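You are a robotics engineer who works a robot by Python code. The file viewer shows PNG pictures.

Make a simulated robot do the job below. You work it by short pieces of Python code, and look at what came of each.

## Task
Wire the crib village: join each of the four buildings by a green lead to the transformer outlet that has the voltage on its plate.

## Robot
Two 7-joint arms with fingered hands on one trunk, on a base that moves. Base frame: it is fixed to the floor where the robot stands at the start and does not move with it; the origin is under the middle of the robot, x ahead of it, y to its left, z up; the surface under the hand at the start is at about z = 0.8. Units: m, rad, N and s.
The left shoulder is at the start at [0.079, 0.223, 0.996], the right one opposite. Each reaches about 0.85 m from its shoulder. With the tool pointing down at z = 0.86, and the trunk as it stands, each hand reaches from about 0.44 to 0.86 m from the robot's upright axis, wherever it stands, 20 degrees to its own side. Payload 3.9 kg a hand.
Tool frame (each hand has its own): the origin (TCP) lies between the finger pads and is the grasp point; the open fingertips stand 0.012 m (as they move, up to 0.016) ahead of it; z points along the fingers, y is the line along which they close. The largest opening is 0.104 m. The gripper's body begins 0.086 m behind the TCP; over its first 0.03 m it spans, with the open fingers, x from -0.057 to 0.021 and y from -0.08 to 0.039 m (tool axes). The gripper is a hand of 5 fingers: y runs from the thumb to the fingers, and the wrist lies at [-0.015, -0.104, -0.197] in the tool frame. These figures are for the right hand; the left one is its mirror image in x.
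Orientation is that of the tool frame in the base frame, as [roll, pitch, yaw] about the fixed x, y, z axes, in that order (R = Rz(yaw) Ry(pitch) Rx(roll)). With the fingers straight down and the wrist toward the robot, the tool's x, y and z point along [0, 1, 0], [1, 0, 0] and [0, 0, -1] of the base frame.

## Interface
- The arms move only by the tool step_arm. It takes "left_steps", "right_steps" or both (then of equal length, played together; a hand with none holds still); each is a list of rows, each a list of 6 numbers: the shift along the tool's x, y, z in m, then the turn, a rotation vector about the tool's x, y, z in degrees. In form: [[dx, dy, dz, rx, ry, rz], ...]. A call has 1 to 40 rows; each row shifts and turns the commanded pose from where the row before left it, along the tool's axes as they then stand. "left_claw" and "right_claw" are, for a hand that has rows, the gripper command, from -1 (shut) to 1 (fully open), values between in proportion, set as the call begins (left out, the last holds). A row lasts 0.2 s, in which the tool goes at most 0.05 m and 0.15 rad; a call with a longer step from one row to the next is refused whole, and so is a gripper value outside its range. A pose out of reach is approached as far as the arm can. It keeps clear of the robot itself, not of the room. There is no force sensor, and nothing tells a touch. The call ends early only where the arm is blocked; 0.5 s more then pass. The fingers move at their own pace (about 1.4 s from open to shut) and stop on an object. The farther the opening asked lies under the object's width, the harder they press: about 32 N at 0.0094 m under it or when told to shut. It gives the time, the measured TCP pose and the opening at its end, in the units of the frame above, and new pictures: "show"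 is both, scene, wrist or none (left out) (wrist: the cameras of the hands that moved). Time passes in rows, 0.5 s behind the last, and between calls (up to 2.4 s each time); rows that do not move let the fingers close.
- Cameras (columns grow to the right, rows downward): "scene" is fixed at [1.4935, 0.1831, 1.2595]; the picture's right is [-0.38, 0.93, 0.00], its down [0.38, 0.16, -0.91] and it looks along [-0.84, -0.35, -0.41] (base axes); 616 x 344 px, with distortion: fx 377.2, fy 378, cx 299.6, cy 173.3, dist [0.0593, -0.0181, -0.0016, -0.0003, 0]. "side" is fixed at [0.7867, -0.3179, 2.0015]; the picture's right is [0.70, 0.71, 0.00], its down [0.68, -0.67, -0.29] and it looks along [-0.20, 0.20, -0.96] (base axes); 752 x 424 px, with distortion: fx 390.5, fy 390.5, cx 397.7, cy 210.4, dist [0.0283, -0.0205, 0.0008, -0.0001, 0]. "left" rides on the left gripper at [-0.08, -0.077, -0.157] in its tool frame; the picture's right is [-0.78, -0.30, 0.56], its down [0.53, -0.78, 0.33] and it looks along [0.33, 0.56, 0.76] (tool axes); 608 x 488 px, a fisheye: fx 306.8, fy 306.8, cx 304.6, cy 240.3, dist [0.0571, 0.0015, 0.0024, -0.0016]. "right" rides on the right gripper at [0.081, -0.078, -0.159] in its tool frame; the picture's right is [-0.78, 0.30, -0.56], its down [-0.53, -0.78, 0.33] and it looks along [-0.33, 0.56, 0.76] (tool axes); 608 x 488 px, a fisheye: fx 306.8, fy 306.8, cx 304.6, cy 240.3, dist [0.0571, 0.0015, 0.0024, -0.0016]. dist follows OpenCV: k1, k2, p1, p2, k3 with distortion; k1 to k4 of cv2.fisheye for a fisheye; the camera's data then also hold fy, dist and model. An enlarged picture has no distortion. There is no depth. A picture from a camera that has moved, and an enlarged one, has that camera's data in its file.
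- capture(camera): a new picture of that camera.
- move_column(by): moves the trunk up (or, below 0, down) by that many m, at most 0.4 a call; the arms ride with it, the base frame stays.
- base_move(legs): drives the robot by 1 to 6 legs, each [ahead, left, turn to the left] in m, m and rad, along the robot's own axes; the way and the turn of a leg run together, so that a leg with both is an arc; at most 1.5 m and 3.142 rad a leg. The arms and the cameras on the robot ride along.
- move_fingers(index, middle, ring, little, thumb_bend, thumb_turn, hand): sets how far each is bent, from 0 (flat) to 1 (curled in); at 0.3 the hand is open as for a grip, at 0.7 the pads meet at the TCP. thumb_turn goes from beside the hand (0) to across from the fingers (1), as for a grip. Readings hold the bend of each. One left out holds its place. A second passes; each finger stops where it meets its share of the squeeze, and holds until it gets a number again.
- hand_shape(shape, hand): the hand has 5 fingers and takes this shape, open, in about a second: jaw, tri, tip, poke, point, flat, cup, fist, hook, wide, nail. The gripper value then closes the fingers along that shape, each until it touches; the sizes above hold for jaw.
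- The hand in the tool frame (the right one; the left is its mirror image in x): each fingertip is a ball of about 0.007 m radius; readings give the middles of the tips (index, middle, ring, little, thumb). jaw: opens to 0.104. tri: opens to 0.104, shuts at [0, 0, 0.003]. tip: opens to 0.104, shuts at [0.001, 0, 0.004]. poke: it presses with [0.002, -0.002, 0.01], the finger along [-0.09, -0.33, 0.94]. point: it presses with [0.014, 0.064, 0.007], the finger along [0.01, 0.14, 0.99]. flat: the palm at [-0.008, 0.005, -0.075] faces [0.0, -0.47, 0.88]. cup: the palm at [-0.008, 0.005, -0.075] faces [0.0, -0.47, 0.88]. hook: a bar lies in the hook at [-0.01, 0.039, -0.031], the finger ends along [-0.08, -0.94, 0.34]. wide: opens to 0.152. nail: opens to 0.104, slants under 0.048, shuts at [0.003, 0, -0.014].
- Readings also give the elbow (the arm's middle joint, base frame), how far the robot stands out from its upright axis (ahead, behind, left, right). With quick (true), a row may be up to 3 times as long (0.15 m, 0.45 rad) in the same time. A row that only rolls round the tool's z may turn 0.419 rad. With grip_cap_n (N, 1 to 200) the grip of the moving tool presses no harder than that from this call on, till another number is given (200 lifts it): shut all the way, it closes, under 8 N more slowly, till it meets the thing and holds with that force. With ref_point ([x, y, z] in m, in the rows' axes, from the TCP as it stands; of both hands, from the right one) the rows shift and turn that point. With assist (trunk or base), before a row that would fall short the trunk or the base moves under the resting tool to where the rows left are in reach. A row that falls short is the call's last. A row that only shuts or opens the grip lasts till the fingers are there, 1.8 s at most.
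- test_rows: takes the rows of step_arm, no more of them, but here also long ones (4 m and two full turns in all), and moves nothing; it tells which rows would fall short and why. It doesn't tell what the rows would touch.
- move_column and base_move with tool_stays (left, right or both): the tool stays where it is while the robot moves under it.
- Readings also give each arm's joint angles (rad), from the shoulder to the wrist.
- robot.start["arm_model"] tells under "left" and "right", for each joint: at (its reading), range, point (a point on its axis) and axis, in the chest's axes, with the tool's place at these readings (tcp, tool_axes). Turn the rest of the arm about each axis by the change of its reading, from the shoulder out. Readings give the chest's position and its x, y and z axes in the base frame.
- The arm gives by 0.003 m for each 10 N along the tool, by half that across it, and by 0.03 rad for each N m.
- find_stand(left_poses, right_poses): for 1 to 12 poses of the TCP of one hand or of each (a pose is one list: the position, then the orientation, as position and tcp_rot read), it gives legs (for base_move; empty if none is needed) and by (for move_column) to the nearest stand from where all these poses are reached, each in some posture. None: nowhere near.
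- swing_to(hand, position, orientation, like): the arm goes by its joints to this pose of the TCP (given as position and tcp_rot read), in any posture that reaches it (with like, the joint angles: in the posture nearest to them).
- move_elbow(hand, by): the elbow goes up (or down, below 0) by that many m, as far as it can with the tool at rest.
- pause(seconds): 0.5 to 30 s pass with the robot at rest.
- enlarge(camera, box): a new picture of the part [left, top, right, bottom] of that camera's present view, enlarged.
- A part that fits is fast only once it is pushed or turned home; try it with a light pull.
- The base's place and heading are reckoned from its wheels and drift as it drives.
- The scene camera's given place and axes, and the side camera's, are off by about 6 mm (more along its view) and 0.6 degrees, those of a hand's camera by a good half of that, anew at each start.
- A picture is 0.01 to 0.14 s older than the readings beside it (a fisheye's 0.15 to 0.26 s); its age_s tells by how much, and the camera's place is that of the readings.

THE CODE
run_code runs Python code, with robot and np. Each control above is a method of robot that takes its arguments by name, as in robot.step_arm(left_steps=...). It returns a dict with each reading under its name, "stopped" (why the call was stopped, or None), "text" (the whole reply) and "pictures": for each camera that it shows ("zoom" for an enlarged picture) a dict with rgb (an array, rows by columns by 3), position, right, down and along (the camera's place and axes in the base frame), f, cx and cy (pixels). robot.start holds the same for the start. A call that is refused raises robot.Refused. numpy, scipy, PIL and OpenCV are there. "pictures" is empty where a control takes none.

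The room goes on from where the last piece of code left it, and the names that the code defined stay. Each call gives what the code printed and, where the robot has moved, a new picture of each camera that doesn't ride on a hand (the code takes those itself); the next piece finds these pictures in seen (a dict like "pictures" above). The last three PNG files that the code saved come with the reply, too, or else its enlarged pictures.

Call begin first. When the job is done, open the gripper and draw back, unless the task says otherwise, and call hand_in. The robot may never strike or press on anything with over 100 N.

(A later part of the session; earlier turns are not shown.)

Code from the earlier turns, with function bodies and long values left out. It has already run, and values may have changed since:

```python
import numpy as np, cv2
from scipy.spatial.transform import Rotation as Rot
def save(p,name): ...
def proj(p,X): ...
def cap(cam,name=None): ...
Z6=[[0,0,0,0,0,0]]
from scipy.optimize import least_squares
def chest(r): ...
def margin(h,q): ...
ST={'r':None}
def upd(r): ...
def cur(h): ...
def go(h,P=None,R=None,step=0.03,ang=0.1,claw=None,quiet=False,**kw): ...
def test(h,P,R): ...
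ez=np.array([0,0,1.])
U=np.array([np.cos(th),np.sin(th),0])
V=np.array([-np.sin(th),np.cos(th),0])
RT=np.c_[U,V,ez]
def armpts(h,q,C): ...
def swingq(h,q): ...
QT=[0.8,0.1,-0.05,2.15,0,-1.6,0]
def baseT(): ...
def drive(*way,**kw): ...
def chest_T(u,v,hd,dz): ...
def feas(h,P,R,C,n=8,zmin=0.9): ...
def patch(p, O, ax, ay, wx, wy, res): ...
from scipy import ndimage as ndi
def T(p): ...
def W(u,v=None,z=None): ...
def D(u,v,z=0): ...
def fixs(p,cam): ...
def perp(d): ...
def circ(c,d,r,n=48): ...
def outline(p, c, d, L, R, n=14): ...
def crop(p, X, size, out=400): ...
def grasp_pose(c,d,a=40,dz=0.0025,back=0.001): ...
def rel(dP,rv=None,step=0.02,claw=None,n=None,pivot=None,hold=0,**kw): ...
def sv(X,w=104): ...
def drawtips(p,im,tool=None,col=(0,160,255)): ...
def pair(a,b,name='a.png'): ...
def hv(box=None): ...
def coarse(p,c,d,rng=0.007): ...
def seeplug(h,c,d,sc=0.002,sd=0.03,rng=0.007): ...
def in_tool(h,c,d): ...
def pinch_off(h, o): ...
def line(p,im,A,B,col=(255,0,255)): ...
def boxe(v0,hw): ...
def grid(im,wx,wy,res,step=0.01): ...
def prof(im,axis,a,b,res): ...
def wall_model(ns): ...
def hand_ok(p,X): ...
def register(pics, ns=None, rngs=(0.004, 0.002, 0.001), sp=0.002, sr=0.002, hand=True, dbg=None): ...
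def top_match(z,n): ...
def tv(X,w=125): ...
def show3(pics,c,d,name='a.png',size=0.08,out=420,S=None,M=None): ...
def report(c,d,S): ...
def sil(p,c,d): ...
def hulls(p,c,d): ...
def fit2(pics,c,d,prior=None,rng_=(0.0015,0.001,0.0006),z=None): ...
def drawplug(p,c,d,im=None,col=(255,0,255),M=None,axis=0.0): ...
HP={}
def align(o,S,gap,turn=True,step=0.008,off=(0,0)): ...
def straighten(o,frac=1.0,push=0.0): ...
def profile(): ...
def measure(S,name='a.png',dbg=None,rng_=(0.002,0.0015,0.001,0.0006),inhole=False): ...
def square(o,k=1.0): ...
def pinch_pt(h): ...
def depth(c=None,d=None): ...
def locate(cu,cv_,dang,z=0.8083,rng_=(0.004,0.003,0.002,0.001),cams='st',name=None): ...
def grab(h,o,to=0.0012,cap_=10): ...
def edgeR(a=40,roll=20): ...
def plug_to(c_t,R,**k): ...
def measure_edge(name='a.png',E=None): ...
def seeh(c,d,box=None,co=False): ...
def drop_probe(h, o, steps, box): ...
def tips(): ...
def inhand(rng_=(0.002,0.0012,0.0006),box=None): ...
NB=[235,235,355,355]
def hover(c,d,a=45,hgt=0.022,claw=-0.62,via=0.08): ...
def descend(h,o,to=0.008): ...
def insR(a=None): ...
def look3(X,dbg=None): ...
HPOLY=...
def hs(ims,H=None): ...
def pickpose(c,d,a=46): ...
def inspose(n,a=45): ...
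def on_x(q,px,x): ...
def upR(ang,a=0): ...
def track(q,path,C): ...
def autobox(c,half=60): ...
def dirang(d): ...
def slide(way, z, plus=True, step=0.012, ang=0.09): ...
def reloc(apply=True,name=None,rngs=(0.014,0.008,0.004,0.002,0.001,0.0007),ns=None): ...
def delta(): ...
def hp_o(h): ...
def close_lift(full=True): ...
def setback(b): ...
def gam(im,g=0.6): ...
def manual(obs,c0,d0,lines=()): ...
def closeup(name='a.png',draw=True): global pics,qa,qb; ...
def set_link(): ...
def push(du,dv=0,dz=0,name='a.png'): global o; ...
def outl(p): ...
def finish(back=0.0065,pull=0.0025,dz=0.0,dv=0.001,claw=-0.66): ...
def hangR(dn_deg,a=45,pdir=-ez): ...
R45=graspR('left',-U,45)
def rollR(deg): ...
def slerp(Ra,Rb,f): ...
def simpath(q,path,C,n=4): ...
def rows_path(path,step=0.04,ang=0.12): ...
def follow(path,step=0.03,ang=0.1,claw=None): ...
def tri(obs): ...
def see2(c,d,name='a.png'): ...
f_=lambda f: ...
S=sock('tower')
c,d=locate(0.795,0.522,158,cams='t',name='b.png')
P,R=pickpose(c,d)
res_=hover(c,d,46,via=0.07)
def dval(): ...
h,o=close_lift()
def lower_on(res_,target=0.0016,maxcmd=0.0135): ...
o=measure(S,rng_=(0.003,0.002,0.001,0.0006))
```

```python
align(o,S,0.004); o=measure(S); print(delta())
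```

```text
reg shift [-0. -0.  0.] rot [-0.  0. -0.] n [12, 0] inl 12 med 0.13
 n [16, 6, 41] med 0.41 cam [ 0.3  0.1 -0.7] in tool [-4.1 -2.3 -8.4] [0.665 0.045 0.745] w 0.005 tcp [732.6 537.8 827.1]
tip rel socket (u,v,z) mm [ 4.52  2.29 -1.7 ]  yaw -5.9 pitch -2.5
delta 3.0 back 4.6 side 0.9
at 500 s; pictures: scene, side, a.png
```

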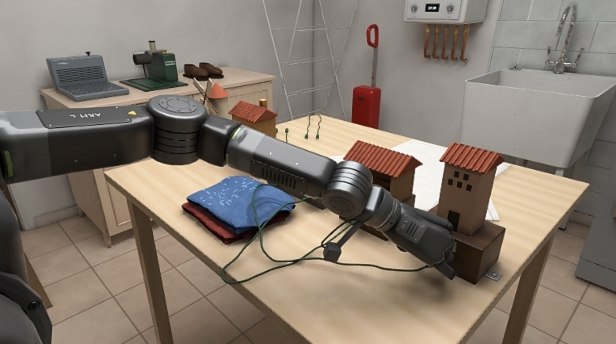

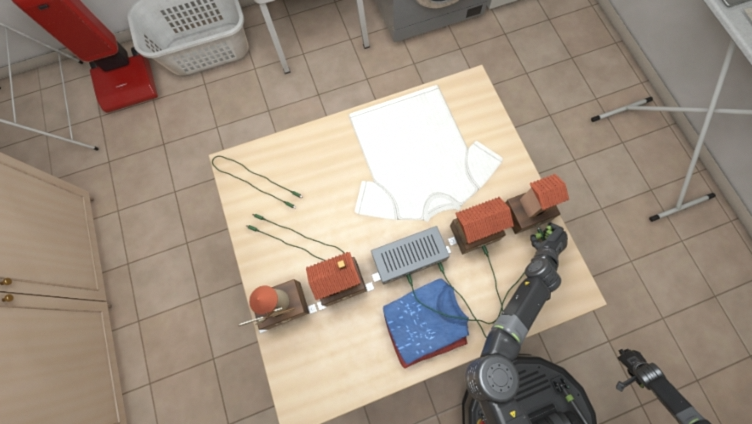

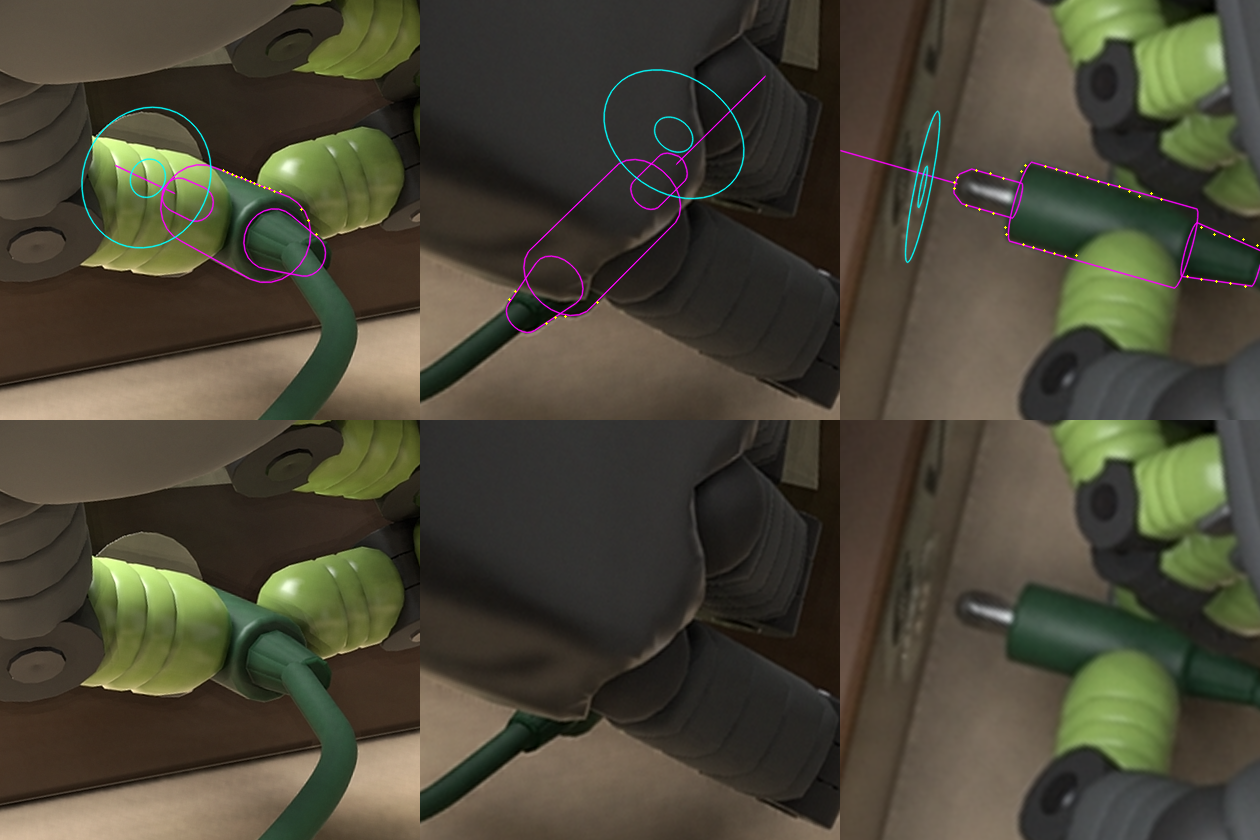

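```python
HPOLY_NAIL=HPOLY.copy()
def ring_fix(h):
    # height and side of the hand camera from the upper half of the socket's ring
    g=cv2.GaussianBlur(cv2.cvtColor(h['rgb'],cv2.COLOR_RGB2GRAY).astype(np.float32),(0,0),1.0); A=[];b=[]
    for a_ in np.radians(np.arange(20,131,5)):
        n=V*np.cos(a_)+ez*np.sin(a_); rs=np.arange(0.008,0.014,0.00005); uv=proj(h,S+np.outer(rs,n))
        pr=ndi.map_coordinates(g,[uv[:,1],uv[:,0]],order=1); dd=-ndi.gaussian_filter1d(pr,3,order=1); k=dd.argmax()
        col=h['rgb'][int(uv[max(0,k-12),1]),int(uv[max(0,k-12),0])].astype(float)
        if dd[k]>0.8 and 0<k<len(rs)-1 and col[1]<col[0]*1.02: A.append([np.cos(a_),np.sin(a_)]); b.append(rs[k]-0.011)
    if len(b)<6: return np.zeros(3),len(b)
    A,b=np.array(A),np.array(b); x=least_squares(lambda x:np.r_[(A@x-b)/0.0001,x/0.002],np.zeros(2),loss='cauchy').x
    return -(V*x[0]+ez*x[1]),len(b)
_look3=look3
def look3(X,dbg=None):
    h,ps,pt=_look3(X,dbg)
    if RINGFIX:
        sh,n=ring_fix(h); print('ring fix',(sh@RT*1000).round(1),n); h['position']=h['position']+sh; h['tool']=(h['tool'][0]+sh,h['tool'][1])
    return h,ps,pt
RINGFIX=True
o=measure(S,name=None)
tip=o['c']+o['d']*0.022; P0,R0=cur('left')
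rel(S+U*0.0012-tip,rv=ez*np.radians(3.5),pivot=P0+R0@(HP['c']+HP['d']*0.022),step=0.002,hold=1)
o=measure(S); print(delta())
```

```text
reg shift [ 0.  -0.  -0.1] rot [-0.01 -0.   -0.  ] n [12, 0] inl 12 med 0.11
ring fix [ 0.   1.2 -0.1] 17
 n [12, 6, 41] med 0.46 cam [ 0.1 -0.1 -0.6] in tool [-4.3 -3.3 -8.4] [0.656 0.051 0.753] w 0.005 tcp [732.6 539.  827. ]
tip rel socket (u,v,z) mm [ 4.5   2.54 -2.23]  yaw -6.2 pitch -3.3
reg shift [-0.   0.  -0.5] rot [-0.01 -0.01 -0.  ] n [16, 4] inl 20 med 0.64
ring fix [0. 0. 0.] 0
 n [11, 4, 40] med 0.32 cam [0.1 0.3 0.1] in tool [-4.1 -2.8 -7.9] [0.657 0.079 0.749] w 0.0051 tcp [730.  536.4 829.4]
tip rel socket (u,v,z) mm [ 1.62  0.38 -0.01]  yaw -4.5 pitch -3.1
delta 3.0 back 5.5 side 1.3
at 502 s; pictures: scene, side, a.png
```

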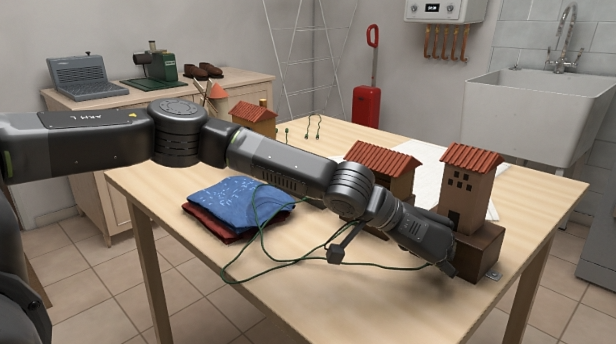

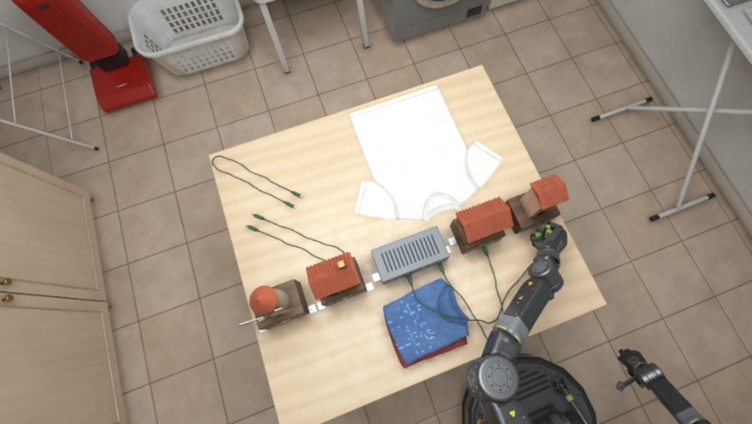

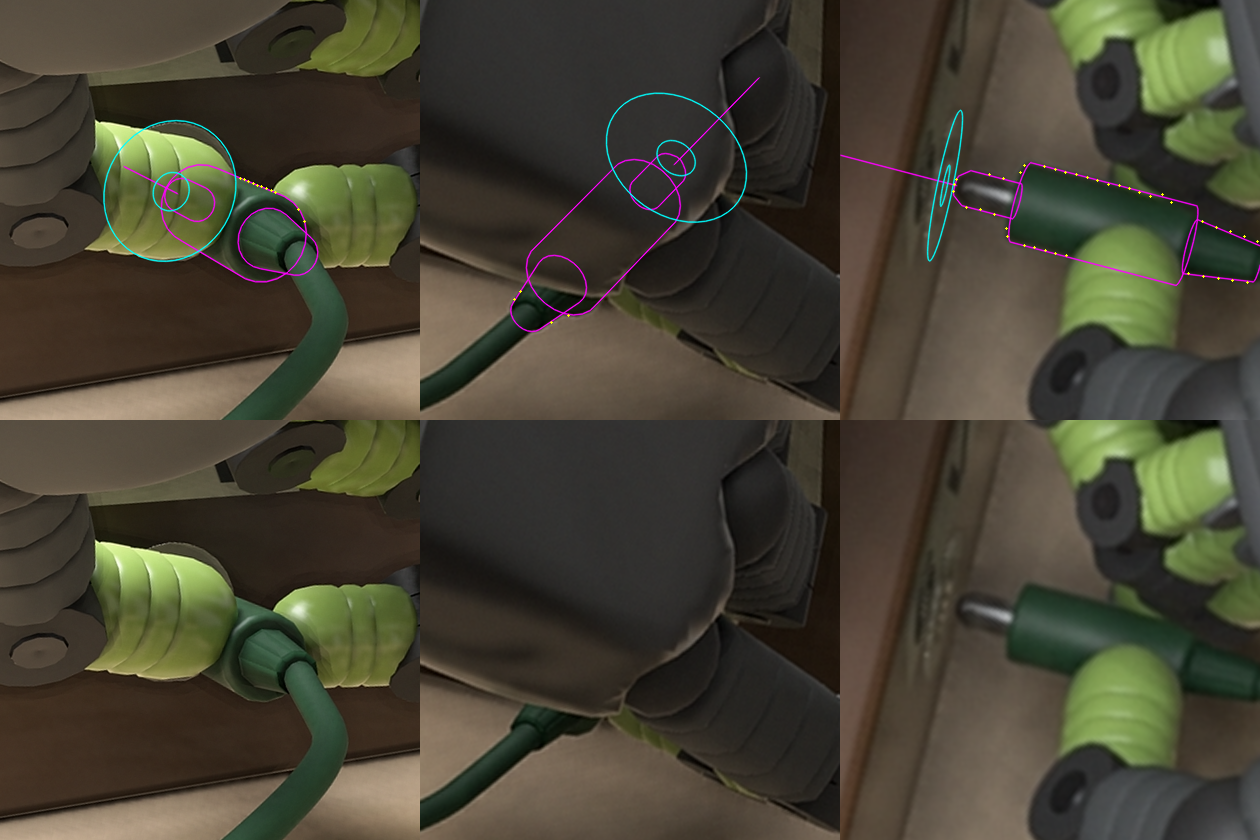

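```python
RINGFIX=False
rel(-U*0.005-V*0.0003,step=0.001,hold=1); o=measure(S,name=None,free=0.001)
dd=o['d']@RT; rel(0.028*(V*dd[1]+ez*dd[2])-U*0.001,step=0.001,hold=1)
o=measure(S,inhole=True,free=0.001); print(delta())
```

```text
reg shift [-0.2 -0.7  0. ] rot [ 0.   -0.    0.02] n [19, 7] inl 25 med 0.66
 n [12, 4, 26] med 0.46 cam [ 1.1  1.1 -0.5] in tool [-3.9 -2.8 -7.3] [ 0.638 -0.046  0.769] w 0.0048 tcp [726.8 538.8 830.3]
tip rel socket (u,v,z) mm [-2.1   0.    0.03]  yaw 2.5 pitch -4.6
reg shift [-0.1  0.1  0.9] rot [0.01 0.02 0.  ] n [18, 6] inl 22 med 0.60
 n [14, 4, 27] med 0.59 cam [ 0.3  0.8 -0.9] in tool [-3.9 -2.6 -7.6] [ 0.655 -0.034  0.755] w 0.0045 tcp [726.3 538.3 829.6]
tip rel socket (u,v,z) mm [-2.53  0.01 -0.02]  yaw 1.7 pitch -3.3
delta 4.1 back 6.2 side 1.7
at 505 s; pictures: scene, side, a.png
```

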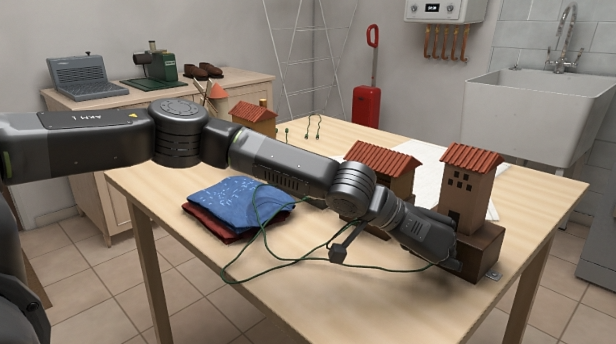

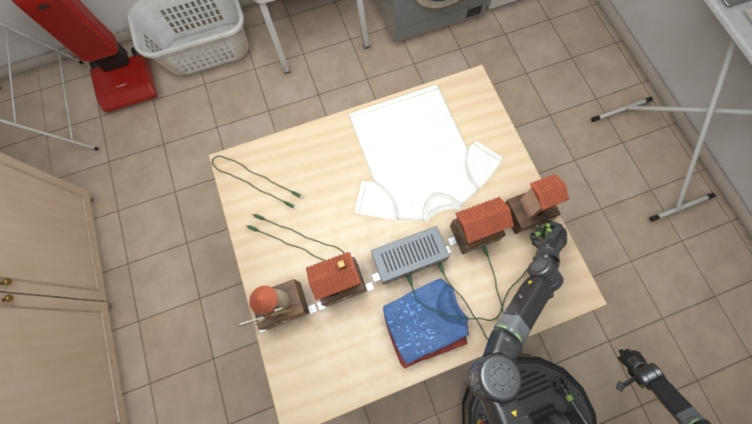

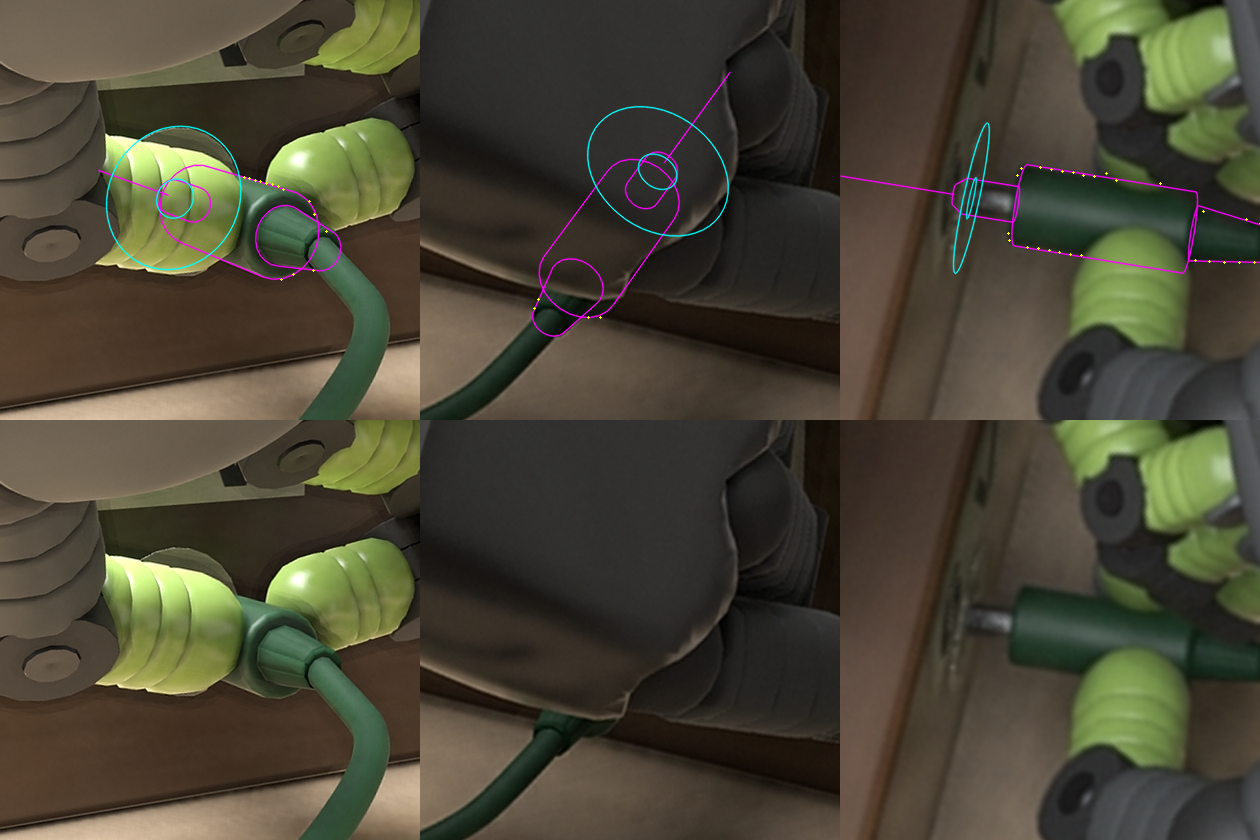

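```python
def autopush(n=5,free=0.0004,drift=-0.0007,zgain=0.7):
    global o
    for i in range(n):
        dd=o['d']@RT; dep=-o['e'][0]
        if dep>9.15: print('home'); break
        du=0.003 if dep<6.5 else 0.0022
        rel(-U*du+V*(np.clip(0.022*dd[1],-0.001,0.001)+(drift if dep<6.5 else 0))+ez*np.clip(0.028*zgain*dd[2],-0.001,0.001),step=0.001,hold=1)
        o=measure(S,inhole=True,free=free); print(delta()); dd=o['d']@RT
        if ST['r']['left_grip_width']<0.0015 or dval()>0.0075 or max(abs(dd[1]),abs(dd[2]))>0.12: print('odd'); break
autopush(5,free=0.001)
```

```text
reg shift [0.2 0.2 0.3] rot [ 0.01  0.   -0.  ] n [19, 6] inl 22 med 0.70
 n [13, 4, 26] med 0.56 cam [ 0.6  0.4 -0.9] in tool [-3.7 -2.8 -7.7] [ 0.666 -0.025  0.746] w 0.0046 tcp [724.8 538.3 828.8]
tip rel socket (u,v,z) mm [-4.08  0.02 -0.26]  yaw 1.1 pitch -2.5
delta 3.9 back 6.2 side 1.8
reg shift [0.5 0.9 0.1] rot [ 0.01 -0.   -0.02] n [16, 6] inl 20 med 0.83
 n [13, 5, 30] med 0.60 cam [ 0.3 -0.1 -1.2] in tool [-3.5 -2.4 -7.7] [ 0.706 -0.006  0.708] w 0.0043 tcp [724.  537.4 827.6]
tip rel socket (u,v,z) mm [-5.07 -0.05 -0.05]  yaw -0.1 pitch 0.7
delta 4.1 back 5.5 side 1.6
reg shift [0.5 1.4 0. ] rot [ 0.   -0.   -0.04] n [17, 5] inl 19 med 0.22
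 n [13, 5, 28] med 0.73 cam [-0.9 -1.3 -0.3] in tool [-3.5 -2.3 -7.8] [0.706 0.01  0.708] w 0.0042 tcp [719.6 537.  827.6]
tip rel socket (u,v,z) mm [-9.37  0.03 -0.01]  yaw -0.9 pitch 0.7
delta 4.4 back 5.0 side 1.6
home
at 508 s; pictures: scene, side, a.png
```

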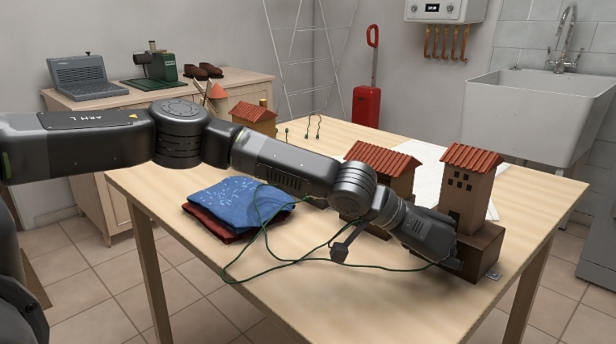

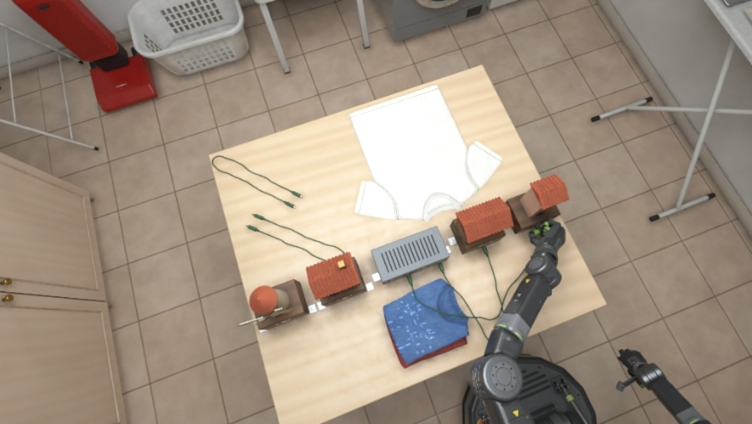

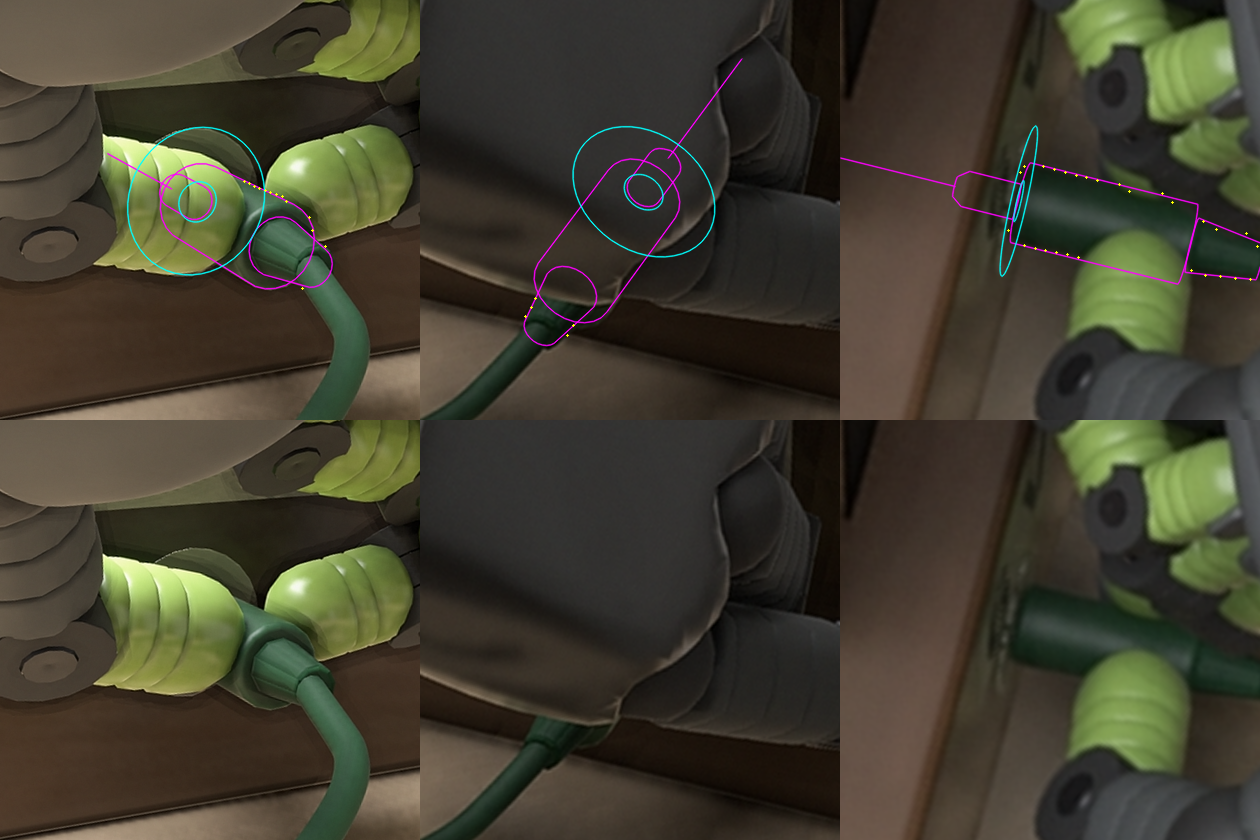

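```python
rel(-U*0.0015,step=0.001,hold=1); o=measure(S,inhole=True,name=None,free=0.001)
finish(back=0.0055,pull=0.0025,dv=0.0015,dz=0.001)
```

```text
reg shift [ 1.   1.3 -1.3] rot [-0.01 -0.04 -0.04] n [7, 6] inl 8 med 1.56
 n [11, 3, 26] med 0.83 cam [-0.4 -0.7 -0. ] in tool [-2.9 -2.6 -7.7] [0.703 0.002 0.711] w 0.0041 tcp [720.  537.4 827.3]
tip rel socket (u,v,z) mm [-9.44 -0.05 -0.1 ]  yaw -0.5 pitch 0.3
reg shift [ 0.3  0.3 -0.9] rot [-0.01 -0.02 -0.01] n [15, 5] inl 17 med 0.61
 n [12, 3, 28] med 0.79 cam [0.2 0.4 0.1] in tool [-3.2 -2.  -7.5] [0.693 0.014 0.721] w 0.0033 tcp [720.  536.7 827.9]
tip rel socket (u,v,z) mm [-9.44  0.03 -0.18]  yaw -0.9 pitch -0.4
reg shift [-0.2 -0.4 -0.7] rot [-0.02 -0.01  0.01] n [16, 4] inl 19 med 0.72
 n [13, 5, 30] med 0.72 cam [0.2 0.5 0.3] in tool [-3.3 -1.9 -7.5] [0.702 0.034 0.711] w 0.0022 tcp [719.9 536.3 827.7]
tip rel socket (u,v,z) mm [-9.41  0.13 -0.05]  yaw -2.0 pitch 0.5
[[-0.0044, 0.0101, -0.0129], [-0.0029, -0.0092, -0.0147]]
open 0.0191
[39, 45]
tip rel socket (u,v,z) mm [-9.31  0.26 -0.44]  yaw -2.3 pitch -0.5
at 517 s; pictures: scene, side, b.png
```

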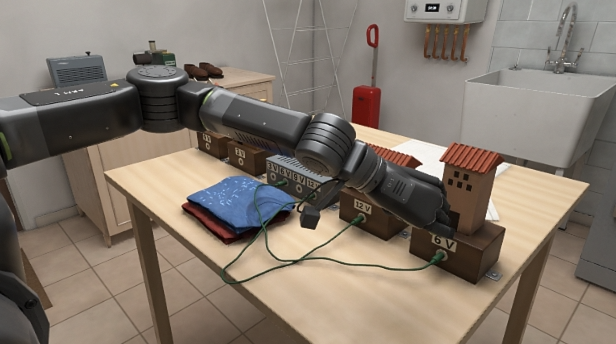

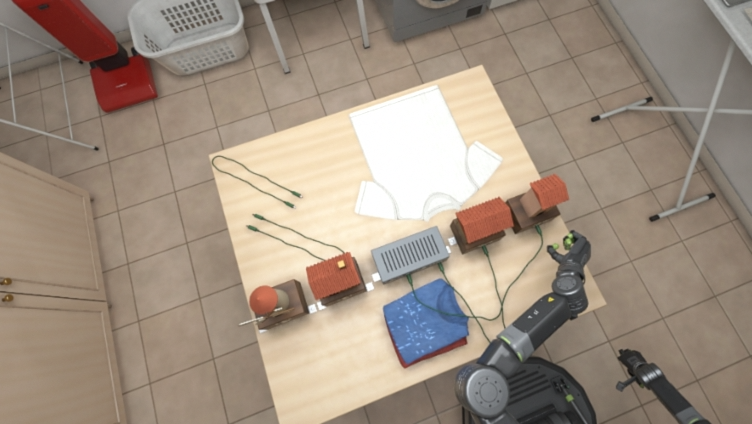

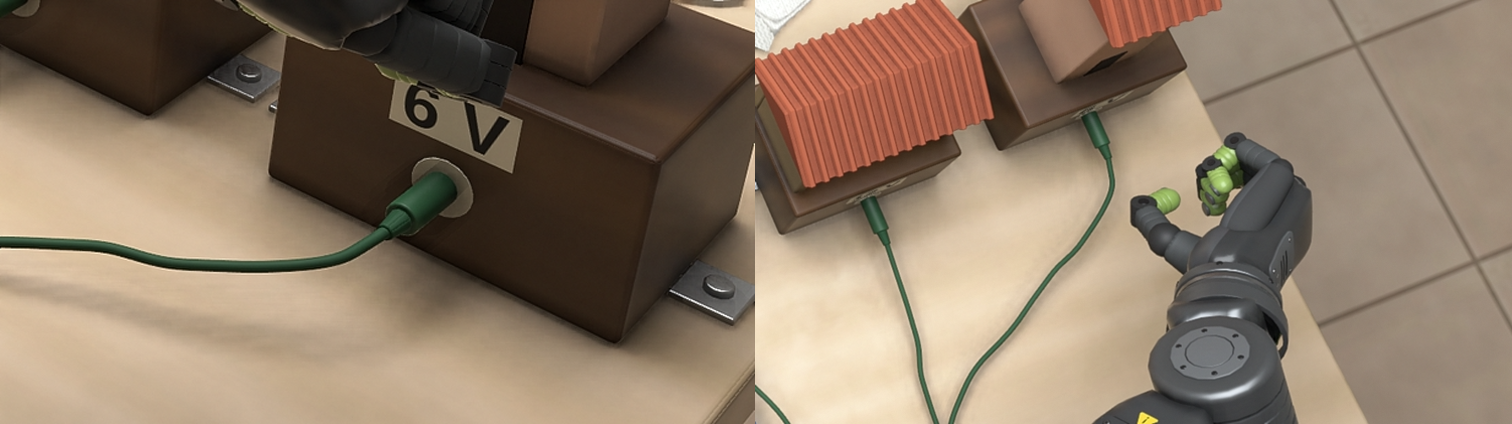

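```python
follow([((0.90,0.50,1.02),R45),((0.98,0.2,1.08),R45),((1.05,-0.1,1.05),R45)])
pt=tv(W(0.85,0.11,0.84),150); p0=fixs(robot.start['pictures']['side'],'side')
def plan(p,z=0.84,c=(0.85,0.11),w=0.34,res=0.0006):
    im=patch(p,W(c[0],c[1],z),V,U,w,w,res); n=im.shape[0]//2
    for u in np.arange(0.7,1.01,0.05): y=int(round(n+(u-c[0])/res)); cv2.line(im,(0,y),(12,y),(255,0,0),1); cv2.putText(im,'%.2f'%u,(14,y+4),0,0.4,(255,0,0),1)
    for v in np.arange(-0.4,0.65,0.05): x=int(round(n+(v-c[1])/res)); cv2.line(im,(x,0),(x,12),(255,0,0),1); cv2.putText(im,'%.2f'%v,(x-14,24),0,0.35,(255,0,0),1)
    return im
save(np.hstack([plan(p0,0.835),plan(tv(W(0.85,0.11,0.84),230),0.835)]),'a.png')
save(sv(W(0.82,0.12,0.84),140),'b.png')
```

```text
(0.9, 0.5, 1.02) err 1.3 [1.934, 0.333, -1.59, 1.934, 1.004, -0.918, 0.045] elbow [1.04 0.09 1.17] w 0.0187
(0.98, 0.2, 1.08) err 2.2 [2.037, 1.374, -1.401, 2.321, 1.789, -0.935, -0.791] elbow [ 1.27 -0.14  1.13] w 0.0187
(1.05, -0.1, 1.05) err 1.8 [2.066, 1.918, -1.438, 1.749, 2.304, -1.459, -1.876] elbow [ 1.43 -0.13  1.06] w 0.0187
at 525 s; pictures: scene, side, a.png, b.png
```

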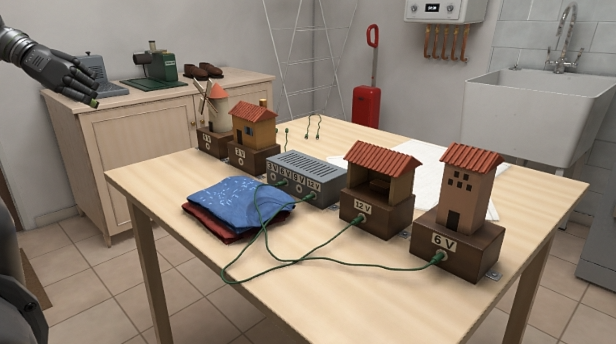

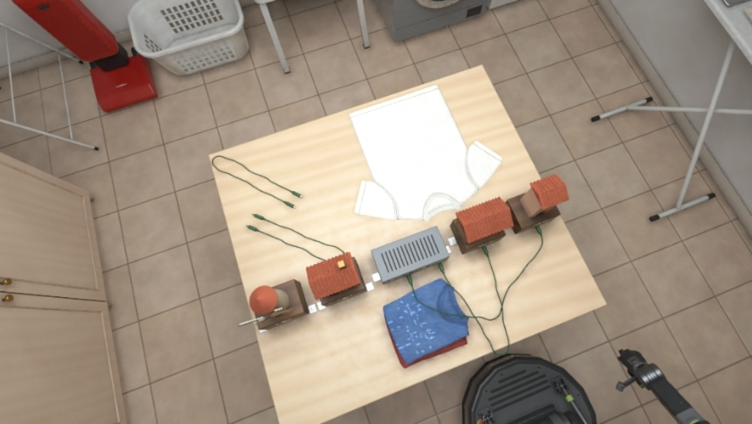

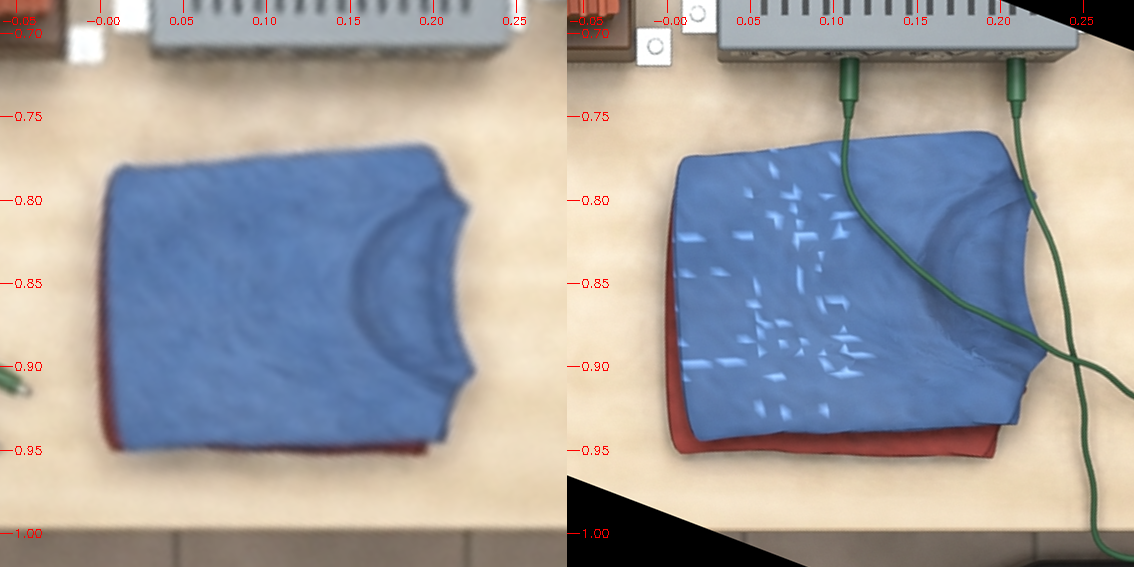

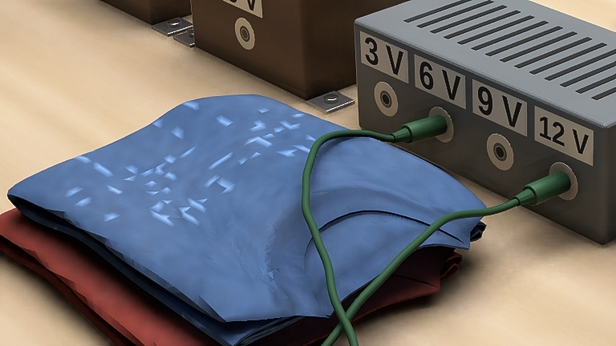

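```python
ps=sv(W(0.82,0.12,0.84),140); im=ps['rgb'].astype(int); blue=(im[...,2]>im[...,0]+25)&(im[...,2]>im[...,1]+10)&(im[...,2]>60)
def edge_u(v): return np.interp(v,[0.01,0.06,0.11,0.16,0.195],[0.774,0.772,0.767,0.761,0.760])+0.004
for v in (0.02,0.04,0.06,0.08,0.11,0.14,0.16,0.18):
    zs=np.arange(0.87,0.80,-0.0005); uv=np.round(proj(ps,W(np.c_[np.full(len(zs),edge_u(v)),np.full(len(zs),v),zs]))).astype(int)
    m=blue[np.clip(uv[:,1],0,343),np.clip(uv[:,0],0,615)]; print(v,zs[m.argmax()].round(4))
print(baseT(), ST['r']['trunk travel left (down, up)'])
```

```text
0.02 0.8405
0.04 0.8425
0.06 0.842
0.08 0.8425
0.11 0.8425
0.14 0.843
0.16 0.841
0.18 0.8375
[  1.3903   0.4051 180.2715] [-0.212, 0.179]
at 525 s; pictures: 1036_zoom.png
```

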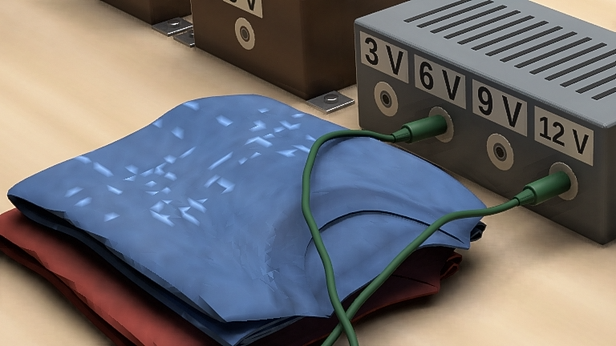

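```python
Cn=chest(ST['r'])
def relpts(h,q,C,b=None):
    b=baseT() if b is None else b; p=T(armpts(h,np.array(q,float),C)); hd=np.radians(b[2]); e=p[:,:2]-b[:2]
    return np.c_[e@[np.cos(hd),np.sin(hd)],e@[-np.sin(hd),np.cos(hd)],p[:,2]].round(2).tolist()
for nm,q in dict(now=ST['r']['right_joint angles'],QT=QT,QP1=[0,0.9,0,1.1,0,-0.6,0],a=[-0.3,0.12,0,1.3,0,-0.6,0],b=[-0.5,0.1,0,1.9,0,-0.9,0]).items(): print(nm,relpts('right',q,Cn))
A1=locate(0.345,-0.133,41,cams='t',name='a.png'); A2=locate(0.37,-0.162,41,cams='t'); B1=locate(0.372,-0.263,225,cams='t',name='b.png'); B2=locate(0.40,-0.288,225,cams='t')
save(plan(tv(W(0.42,-0.17,0.81),330),0.805,c=(0.42,-0.17),w=0.7,res=0.001),'c.png')
```

```text
now [[0.04, -0.22, 1.09], [-0.08, -0.32, 0.8], [0.09, -0.37, 0.56], [0.07, -0.42, 0.34]]
QT [[0.04, -0.22, 1.09], [0.26, -0.25, 0.85], [0.38, -0.22, 1.13], [0.57, -0.22, 1.02]]
QP1 [[0.04, -0.22, 1.09], [0.04, -0.48, 0.89], [0.29, -0.6, 0.76], [0.34, -0.75, 0.61]]
a [[0.04, -0.22, 1.09], [-0.07, -0.26, 0.78], [0.15, -0.27, 0.58], [0.18, -0.28, 0.36]]
b [[0.04, -0.22, 1.09], [-0.13, -0.25, 0.81], [0.16, -0.25, 0.71], [0.2, -0.25, 0.49]]
plug [ 0.3453 -0.1296  0.8083] dir 41.6 [48] med 0.26
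plug [ 0.372  -0.1597  0.8083] dir 41.5 [49] med 0.17
plug [ 0.3753 -0.2627  0.8083] dir -133.5 [51] med 0.18
plug [ 0.4044 -0.2902  0.8083] dir -133.6 [50] med 0.26
at 525 s; pictures: a.png, b.png, c.png
```

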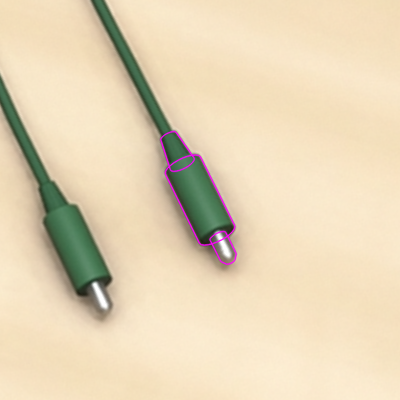

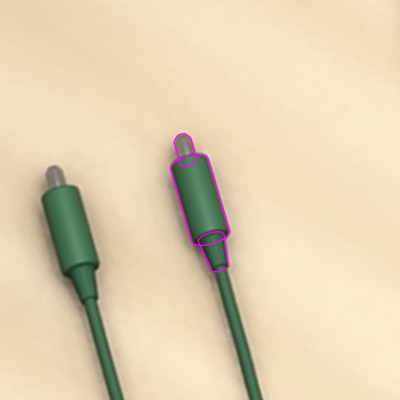

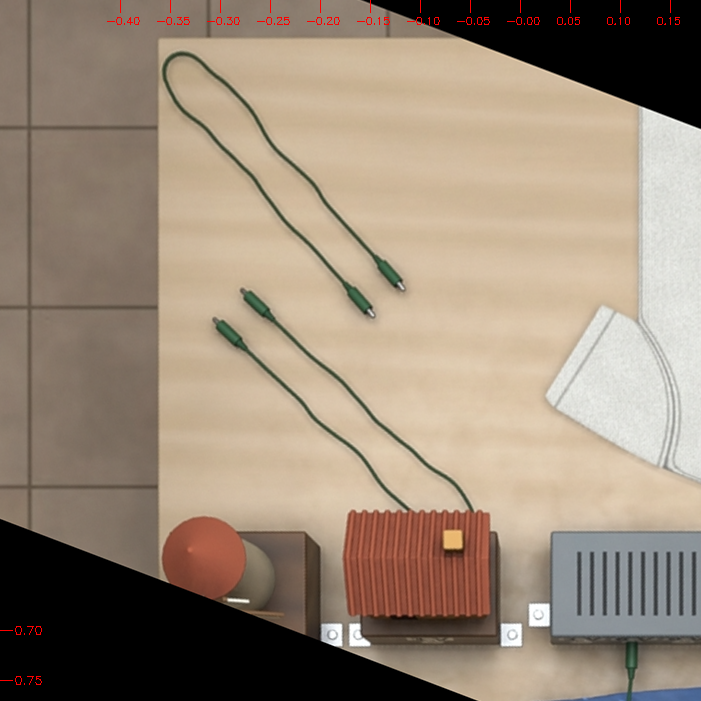

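```python
def headv():
    hd=np.radians(baseT()[2]); return D(np.cos(hd),np.sin(hd)),D(-np.sin(hd),np.cos(hd))
def robpt(ahead,left,z):
    b=baseT(); f,l=headv(); return W(b[0],b[1],z)+f*ahead+l*left
def upright(pitch=90,yaw=0):
    # P- attitude whose plug points ahead, pitched up by so many degrees
    hd=baseT()[2]+yaw; R=upR(hd,45); l=D(-np.sin(np.radians(hd)),np.cos(np.radians(hd))); return Rot.from_rotvec(-l*np.radians(pitch)).as_matrix()@R
try: swingq('right',np.array([-0.33,0.13,0,1.3,0,-0.6,0]))
except robot.Refused as e: print(e)
print(test('left',robpt(0.5,0.25,1.25),upright(50)))
go('left',robpt(0.5,0.25,1.25),upright(50))
r=upd(robot.move_column(by=0.14)); print(r['stands out'],r['trunk travel left (down, up)'],T(r['left_position']),T(r['left_elbow']),T(r['right_position']))
```

```text
right [-0.333, 0.138, -0.012, 1.293, -0.01, -0.592, 0.023] [0.354, 0.412, 0.667, 0.339]
every row is in reach
left fingertips at the last pose, as now bent (base frame): [[0.879, -0.215, 1.245], [0.903, -0.247, 1.253], [0.91, -0.254, 1.269], [0.917, -0.257, 1.28], [0.867, -0.247, 1.246]]
left at [ 0.8605 -0.2261  1.2505] err [2.8962 1.4899 0.5   ] ang [-0.06  0.12  0.04] w 0.0187 q [2.084, 1.422, -1.429, 2.189, 1.393, -0.379, -1.112]
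[0.493, 0.333, 0.61, 0.338] [-0.352, 0.039] [0.8931 0.1551 1.3892] [ 1.2778 -0.1317  1.2369] [1.2329 0.691  0.4921]
at 532 s; pictures: scene, side
```

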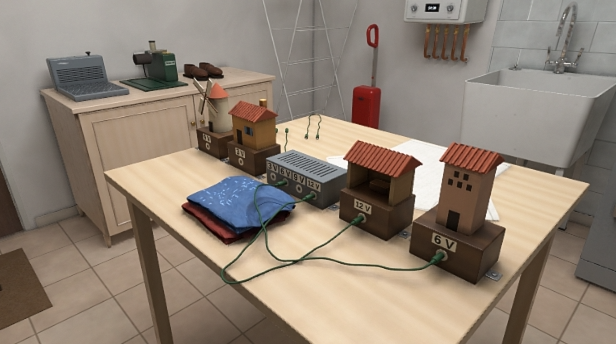

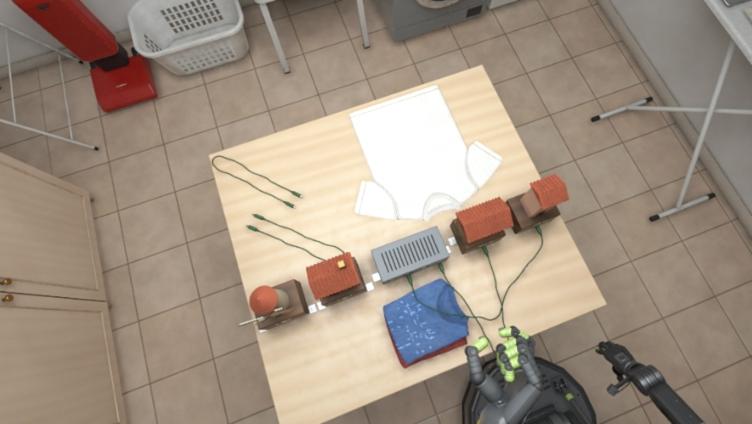

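```python
go('left',robpt(0.52,0.16,1.42),upright(90))
for i in range(3):
    r=upd(robot.move_elbow(hand='left',by=-0.2)); print(r['stands out'],r['left_joint angles'],relpts('left',r['left_joint angles'],chest(r)))
```

```text
left at [ 0.871  -0.135   1.4198] err [-1.1853  1.5709 -0.2   ] ang [ 0.07 -0.25 -0.09] w 0.0187 q [0.937, 0.789, -0.538, 2.044, 0.257, -0.126, -1.075]
[0.523, 0.333, 0.326, 0.339] [0.759, 0.082, 0.077, 2.044, 1.175, -0.799, -2.487] [[0.01, 0.23, 1.24], [0.25, 0.25, 1.01], [0.37, 0.27, 1.29], [0.52, 0.16, 1.42]]
[0.523, 0.333, 0.326, 0.339] [0.759, 0.084, 0.077, 2.044, 1.173, -0.798, -2.485] [[0.01, 0.23, 1.24], [0.25, 0.25, 1.01], [0.37, 0.27, 1.29], [0.52, 0.16, 1.42]]
[0.523, 0.333, 0.326, 0.339] [0.759, 0.084, 0.077, 2.044, 1.173, -0.798, -2.484] [[0.01, 0.23, 1.24], [0.25, 0.25, 1.01], [0.37, 0.27, 1.29], [0.52, 0.16, 1.42]]
at 537 s; pictures: scene, side
```

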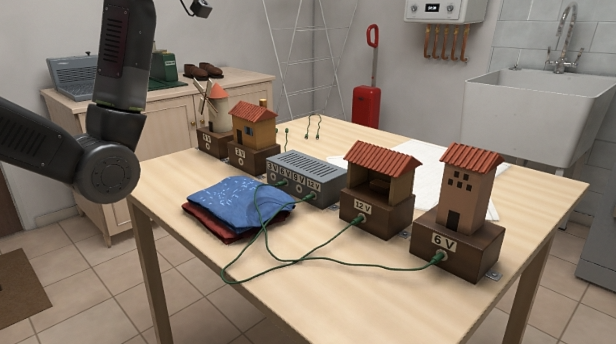

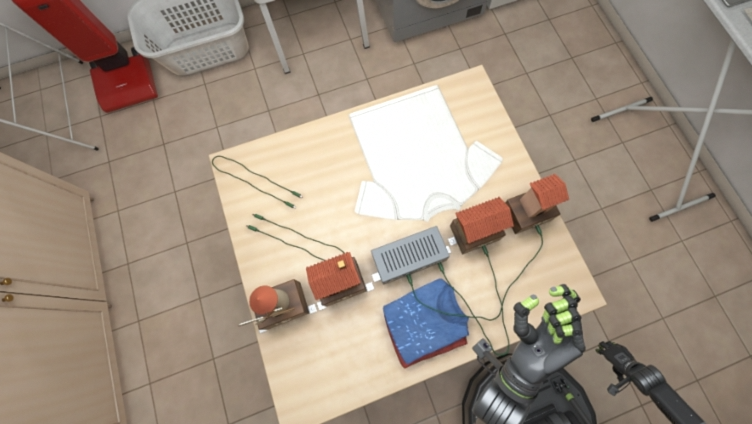

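```python
r=drive((1.39,-0.56),(90,)); print(r['stopped'])
if not r['stopped']: r=drive((1.08,-0.69),(0,)); print(r['stopped'])
save(cap('left'),'a.png')
```

```text
base [ 1.3902 -0.5496 89.6296] [0.523, 0.333, 0.326, 0.34]
None
base [ 1.072  -0.6885 -1.4707] [0.523, 0.333, 0.326, 0.34]
None
at 552 s; pictures: scene, side, a.png
```

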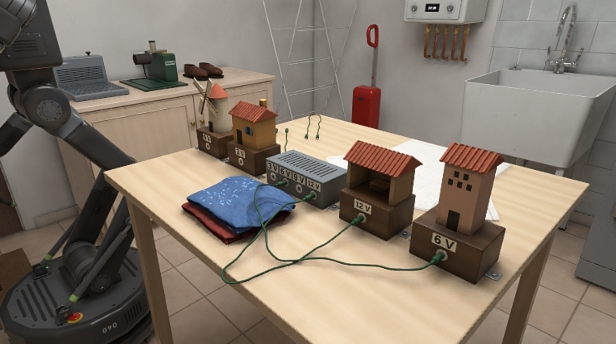

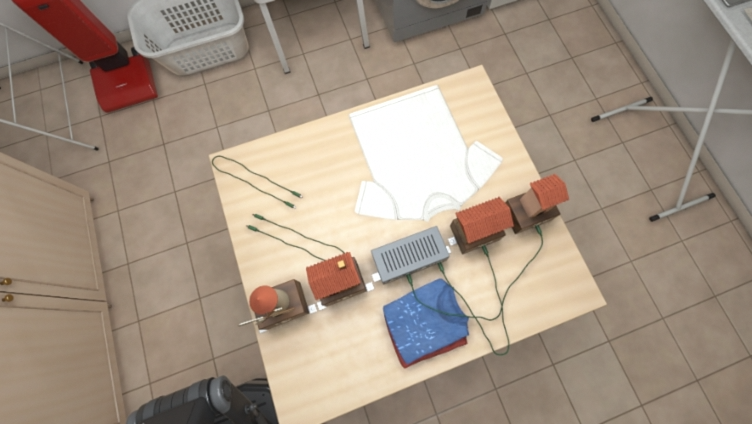

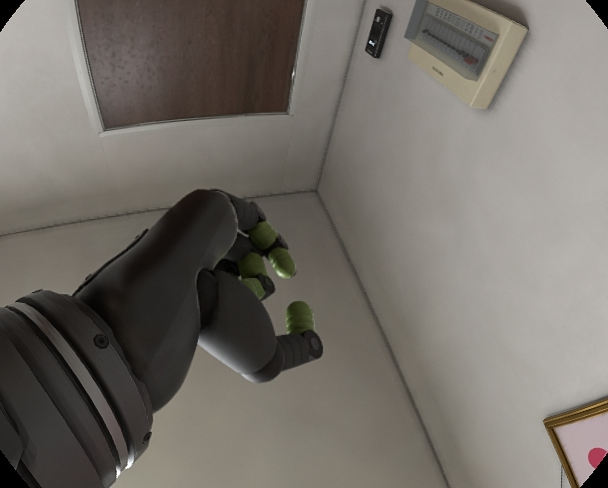

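```python
r=drive((0.85,-0.78),(0.30,-0.78)); print(r['stopped'])
def dirv(a_): return D(np.cos(np.radians(a_)),np.sin(np.radians(a_)))
poses=dict(tip=(W(0.345,-0.13,0.812),upR(41.6+180)),tip2=(W(0.335,-0.085,0.812),upR(60+180)),nail=pickpose(W(0.335,-0.085,0.808),dirv(50)))
for dz in (0.23,0.09):
  for st in [(0.1,-0.72,30),(0.2,-0.72,30),(0.2,-0.72,50),(0.3,-0.72,45),(0.1,-0.70,10)]:
    C=chest_T(*st,dz); out=[]
    for k,(P,R) in poses.items():
        q=feas('left',P,R,C,n=6); out.append('%s:%s'%(k,'--' if q is None else '%.2f(q4 %.2f q6 %.2f)'%(margin('left',q).min(),q[3],q[5])))
    print(dz,st,' '.join(out))
```

```text
base [ 0.3003 -0.7797 -1.3561] [0.525, 0.332, 0.326, 0.339]
None
0.23 (0.1, -0.72, 30) tip:0.37(q4 1.13 q6 -1.63) tip2:0.36(q4 0.72 q6 -1.65) nail:1.24(q4 1.27 q6 0.29)
0.23 (0.2, -0.72, 30) tip:0.41(q4 1.51 q6 -1.49) tip2:0.13(q4 1.22 q6 -1.88) nail:1.10(q4 1.41 q6 0.34)
0.23 (0.2, -0.72, 50) tip:0.32(q4 1.12 q6 -1.69) tip2:0.30(q4 0.65 q6 -1.71) nail:1.08(q4 1.11 q6 0.45)
0.23 (0.3, -0.72, 45) tip:0.52(q4 1.55 q6 -1.49) tip2:0.32(q4 1.25 q6 -1.69) nail:0.36(q4 1.29 q6 -0.57)
0.23 (0.1, -0.7, 10) tip:0.15(q4 1.55 q6 -1.86) tip2:0.32(q4 1.29 q6 -1.69) nail:0.00(q4 1.55 q6 -0.54)
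0.09 (0.1, -0.72, 30) tip:0.02(q4 1.59 q6 -1.99) tip2:0.11(q4 1.32 q6 -1.90) nail:0.76(q4 1.76 q6 -0.36)
0.09 (0.2, -0.72, 30) tip:0.16(q4 1.92 q6 -1.85) tip2:0.18(q4 1.66 q6 -1.83) nail:0.67(q4 1.85 q6 0.29)
0.09 (0.2, -0.72, 50) tip:0.22(q4 1.59 q6 -1.78) tip2:0.37(q4 1.29 q6 -1.63) nail:0.86(q4 1.65 q6 -0.63)
0.09 (0.3, -0.72, 45) tip:0.00(q4 1.96 q6 -2.01) tip2:0.15(q4 1.69 q6 -1.85) nail:0.75(q4 1.76 q6 0.46)
0.09 (0.1, -0.7, 10) tip:0.00(q4 1.94 q6 -2.01) tip2:0.05(q4 1.70 q6 -1.96) nail:0.54(q4 1.95 q6 0.15)
at 557 s; pictures: scene, side
```

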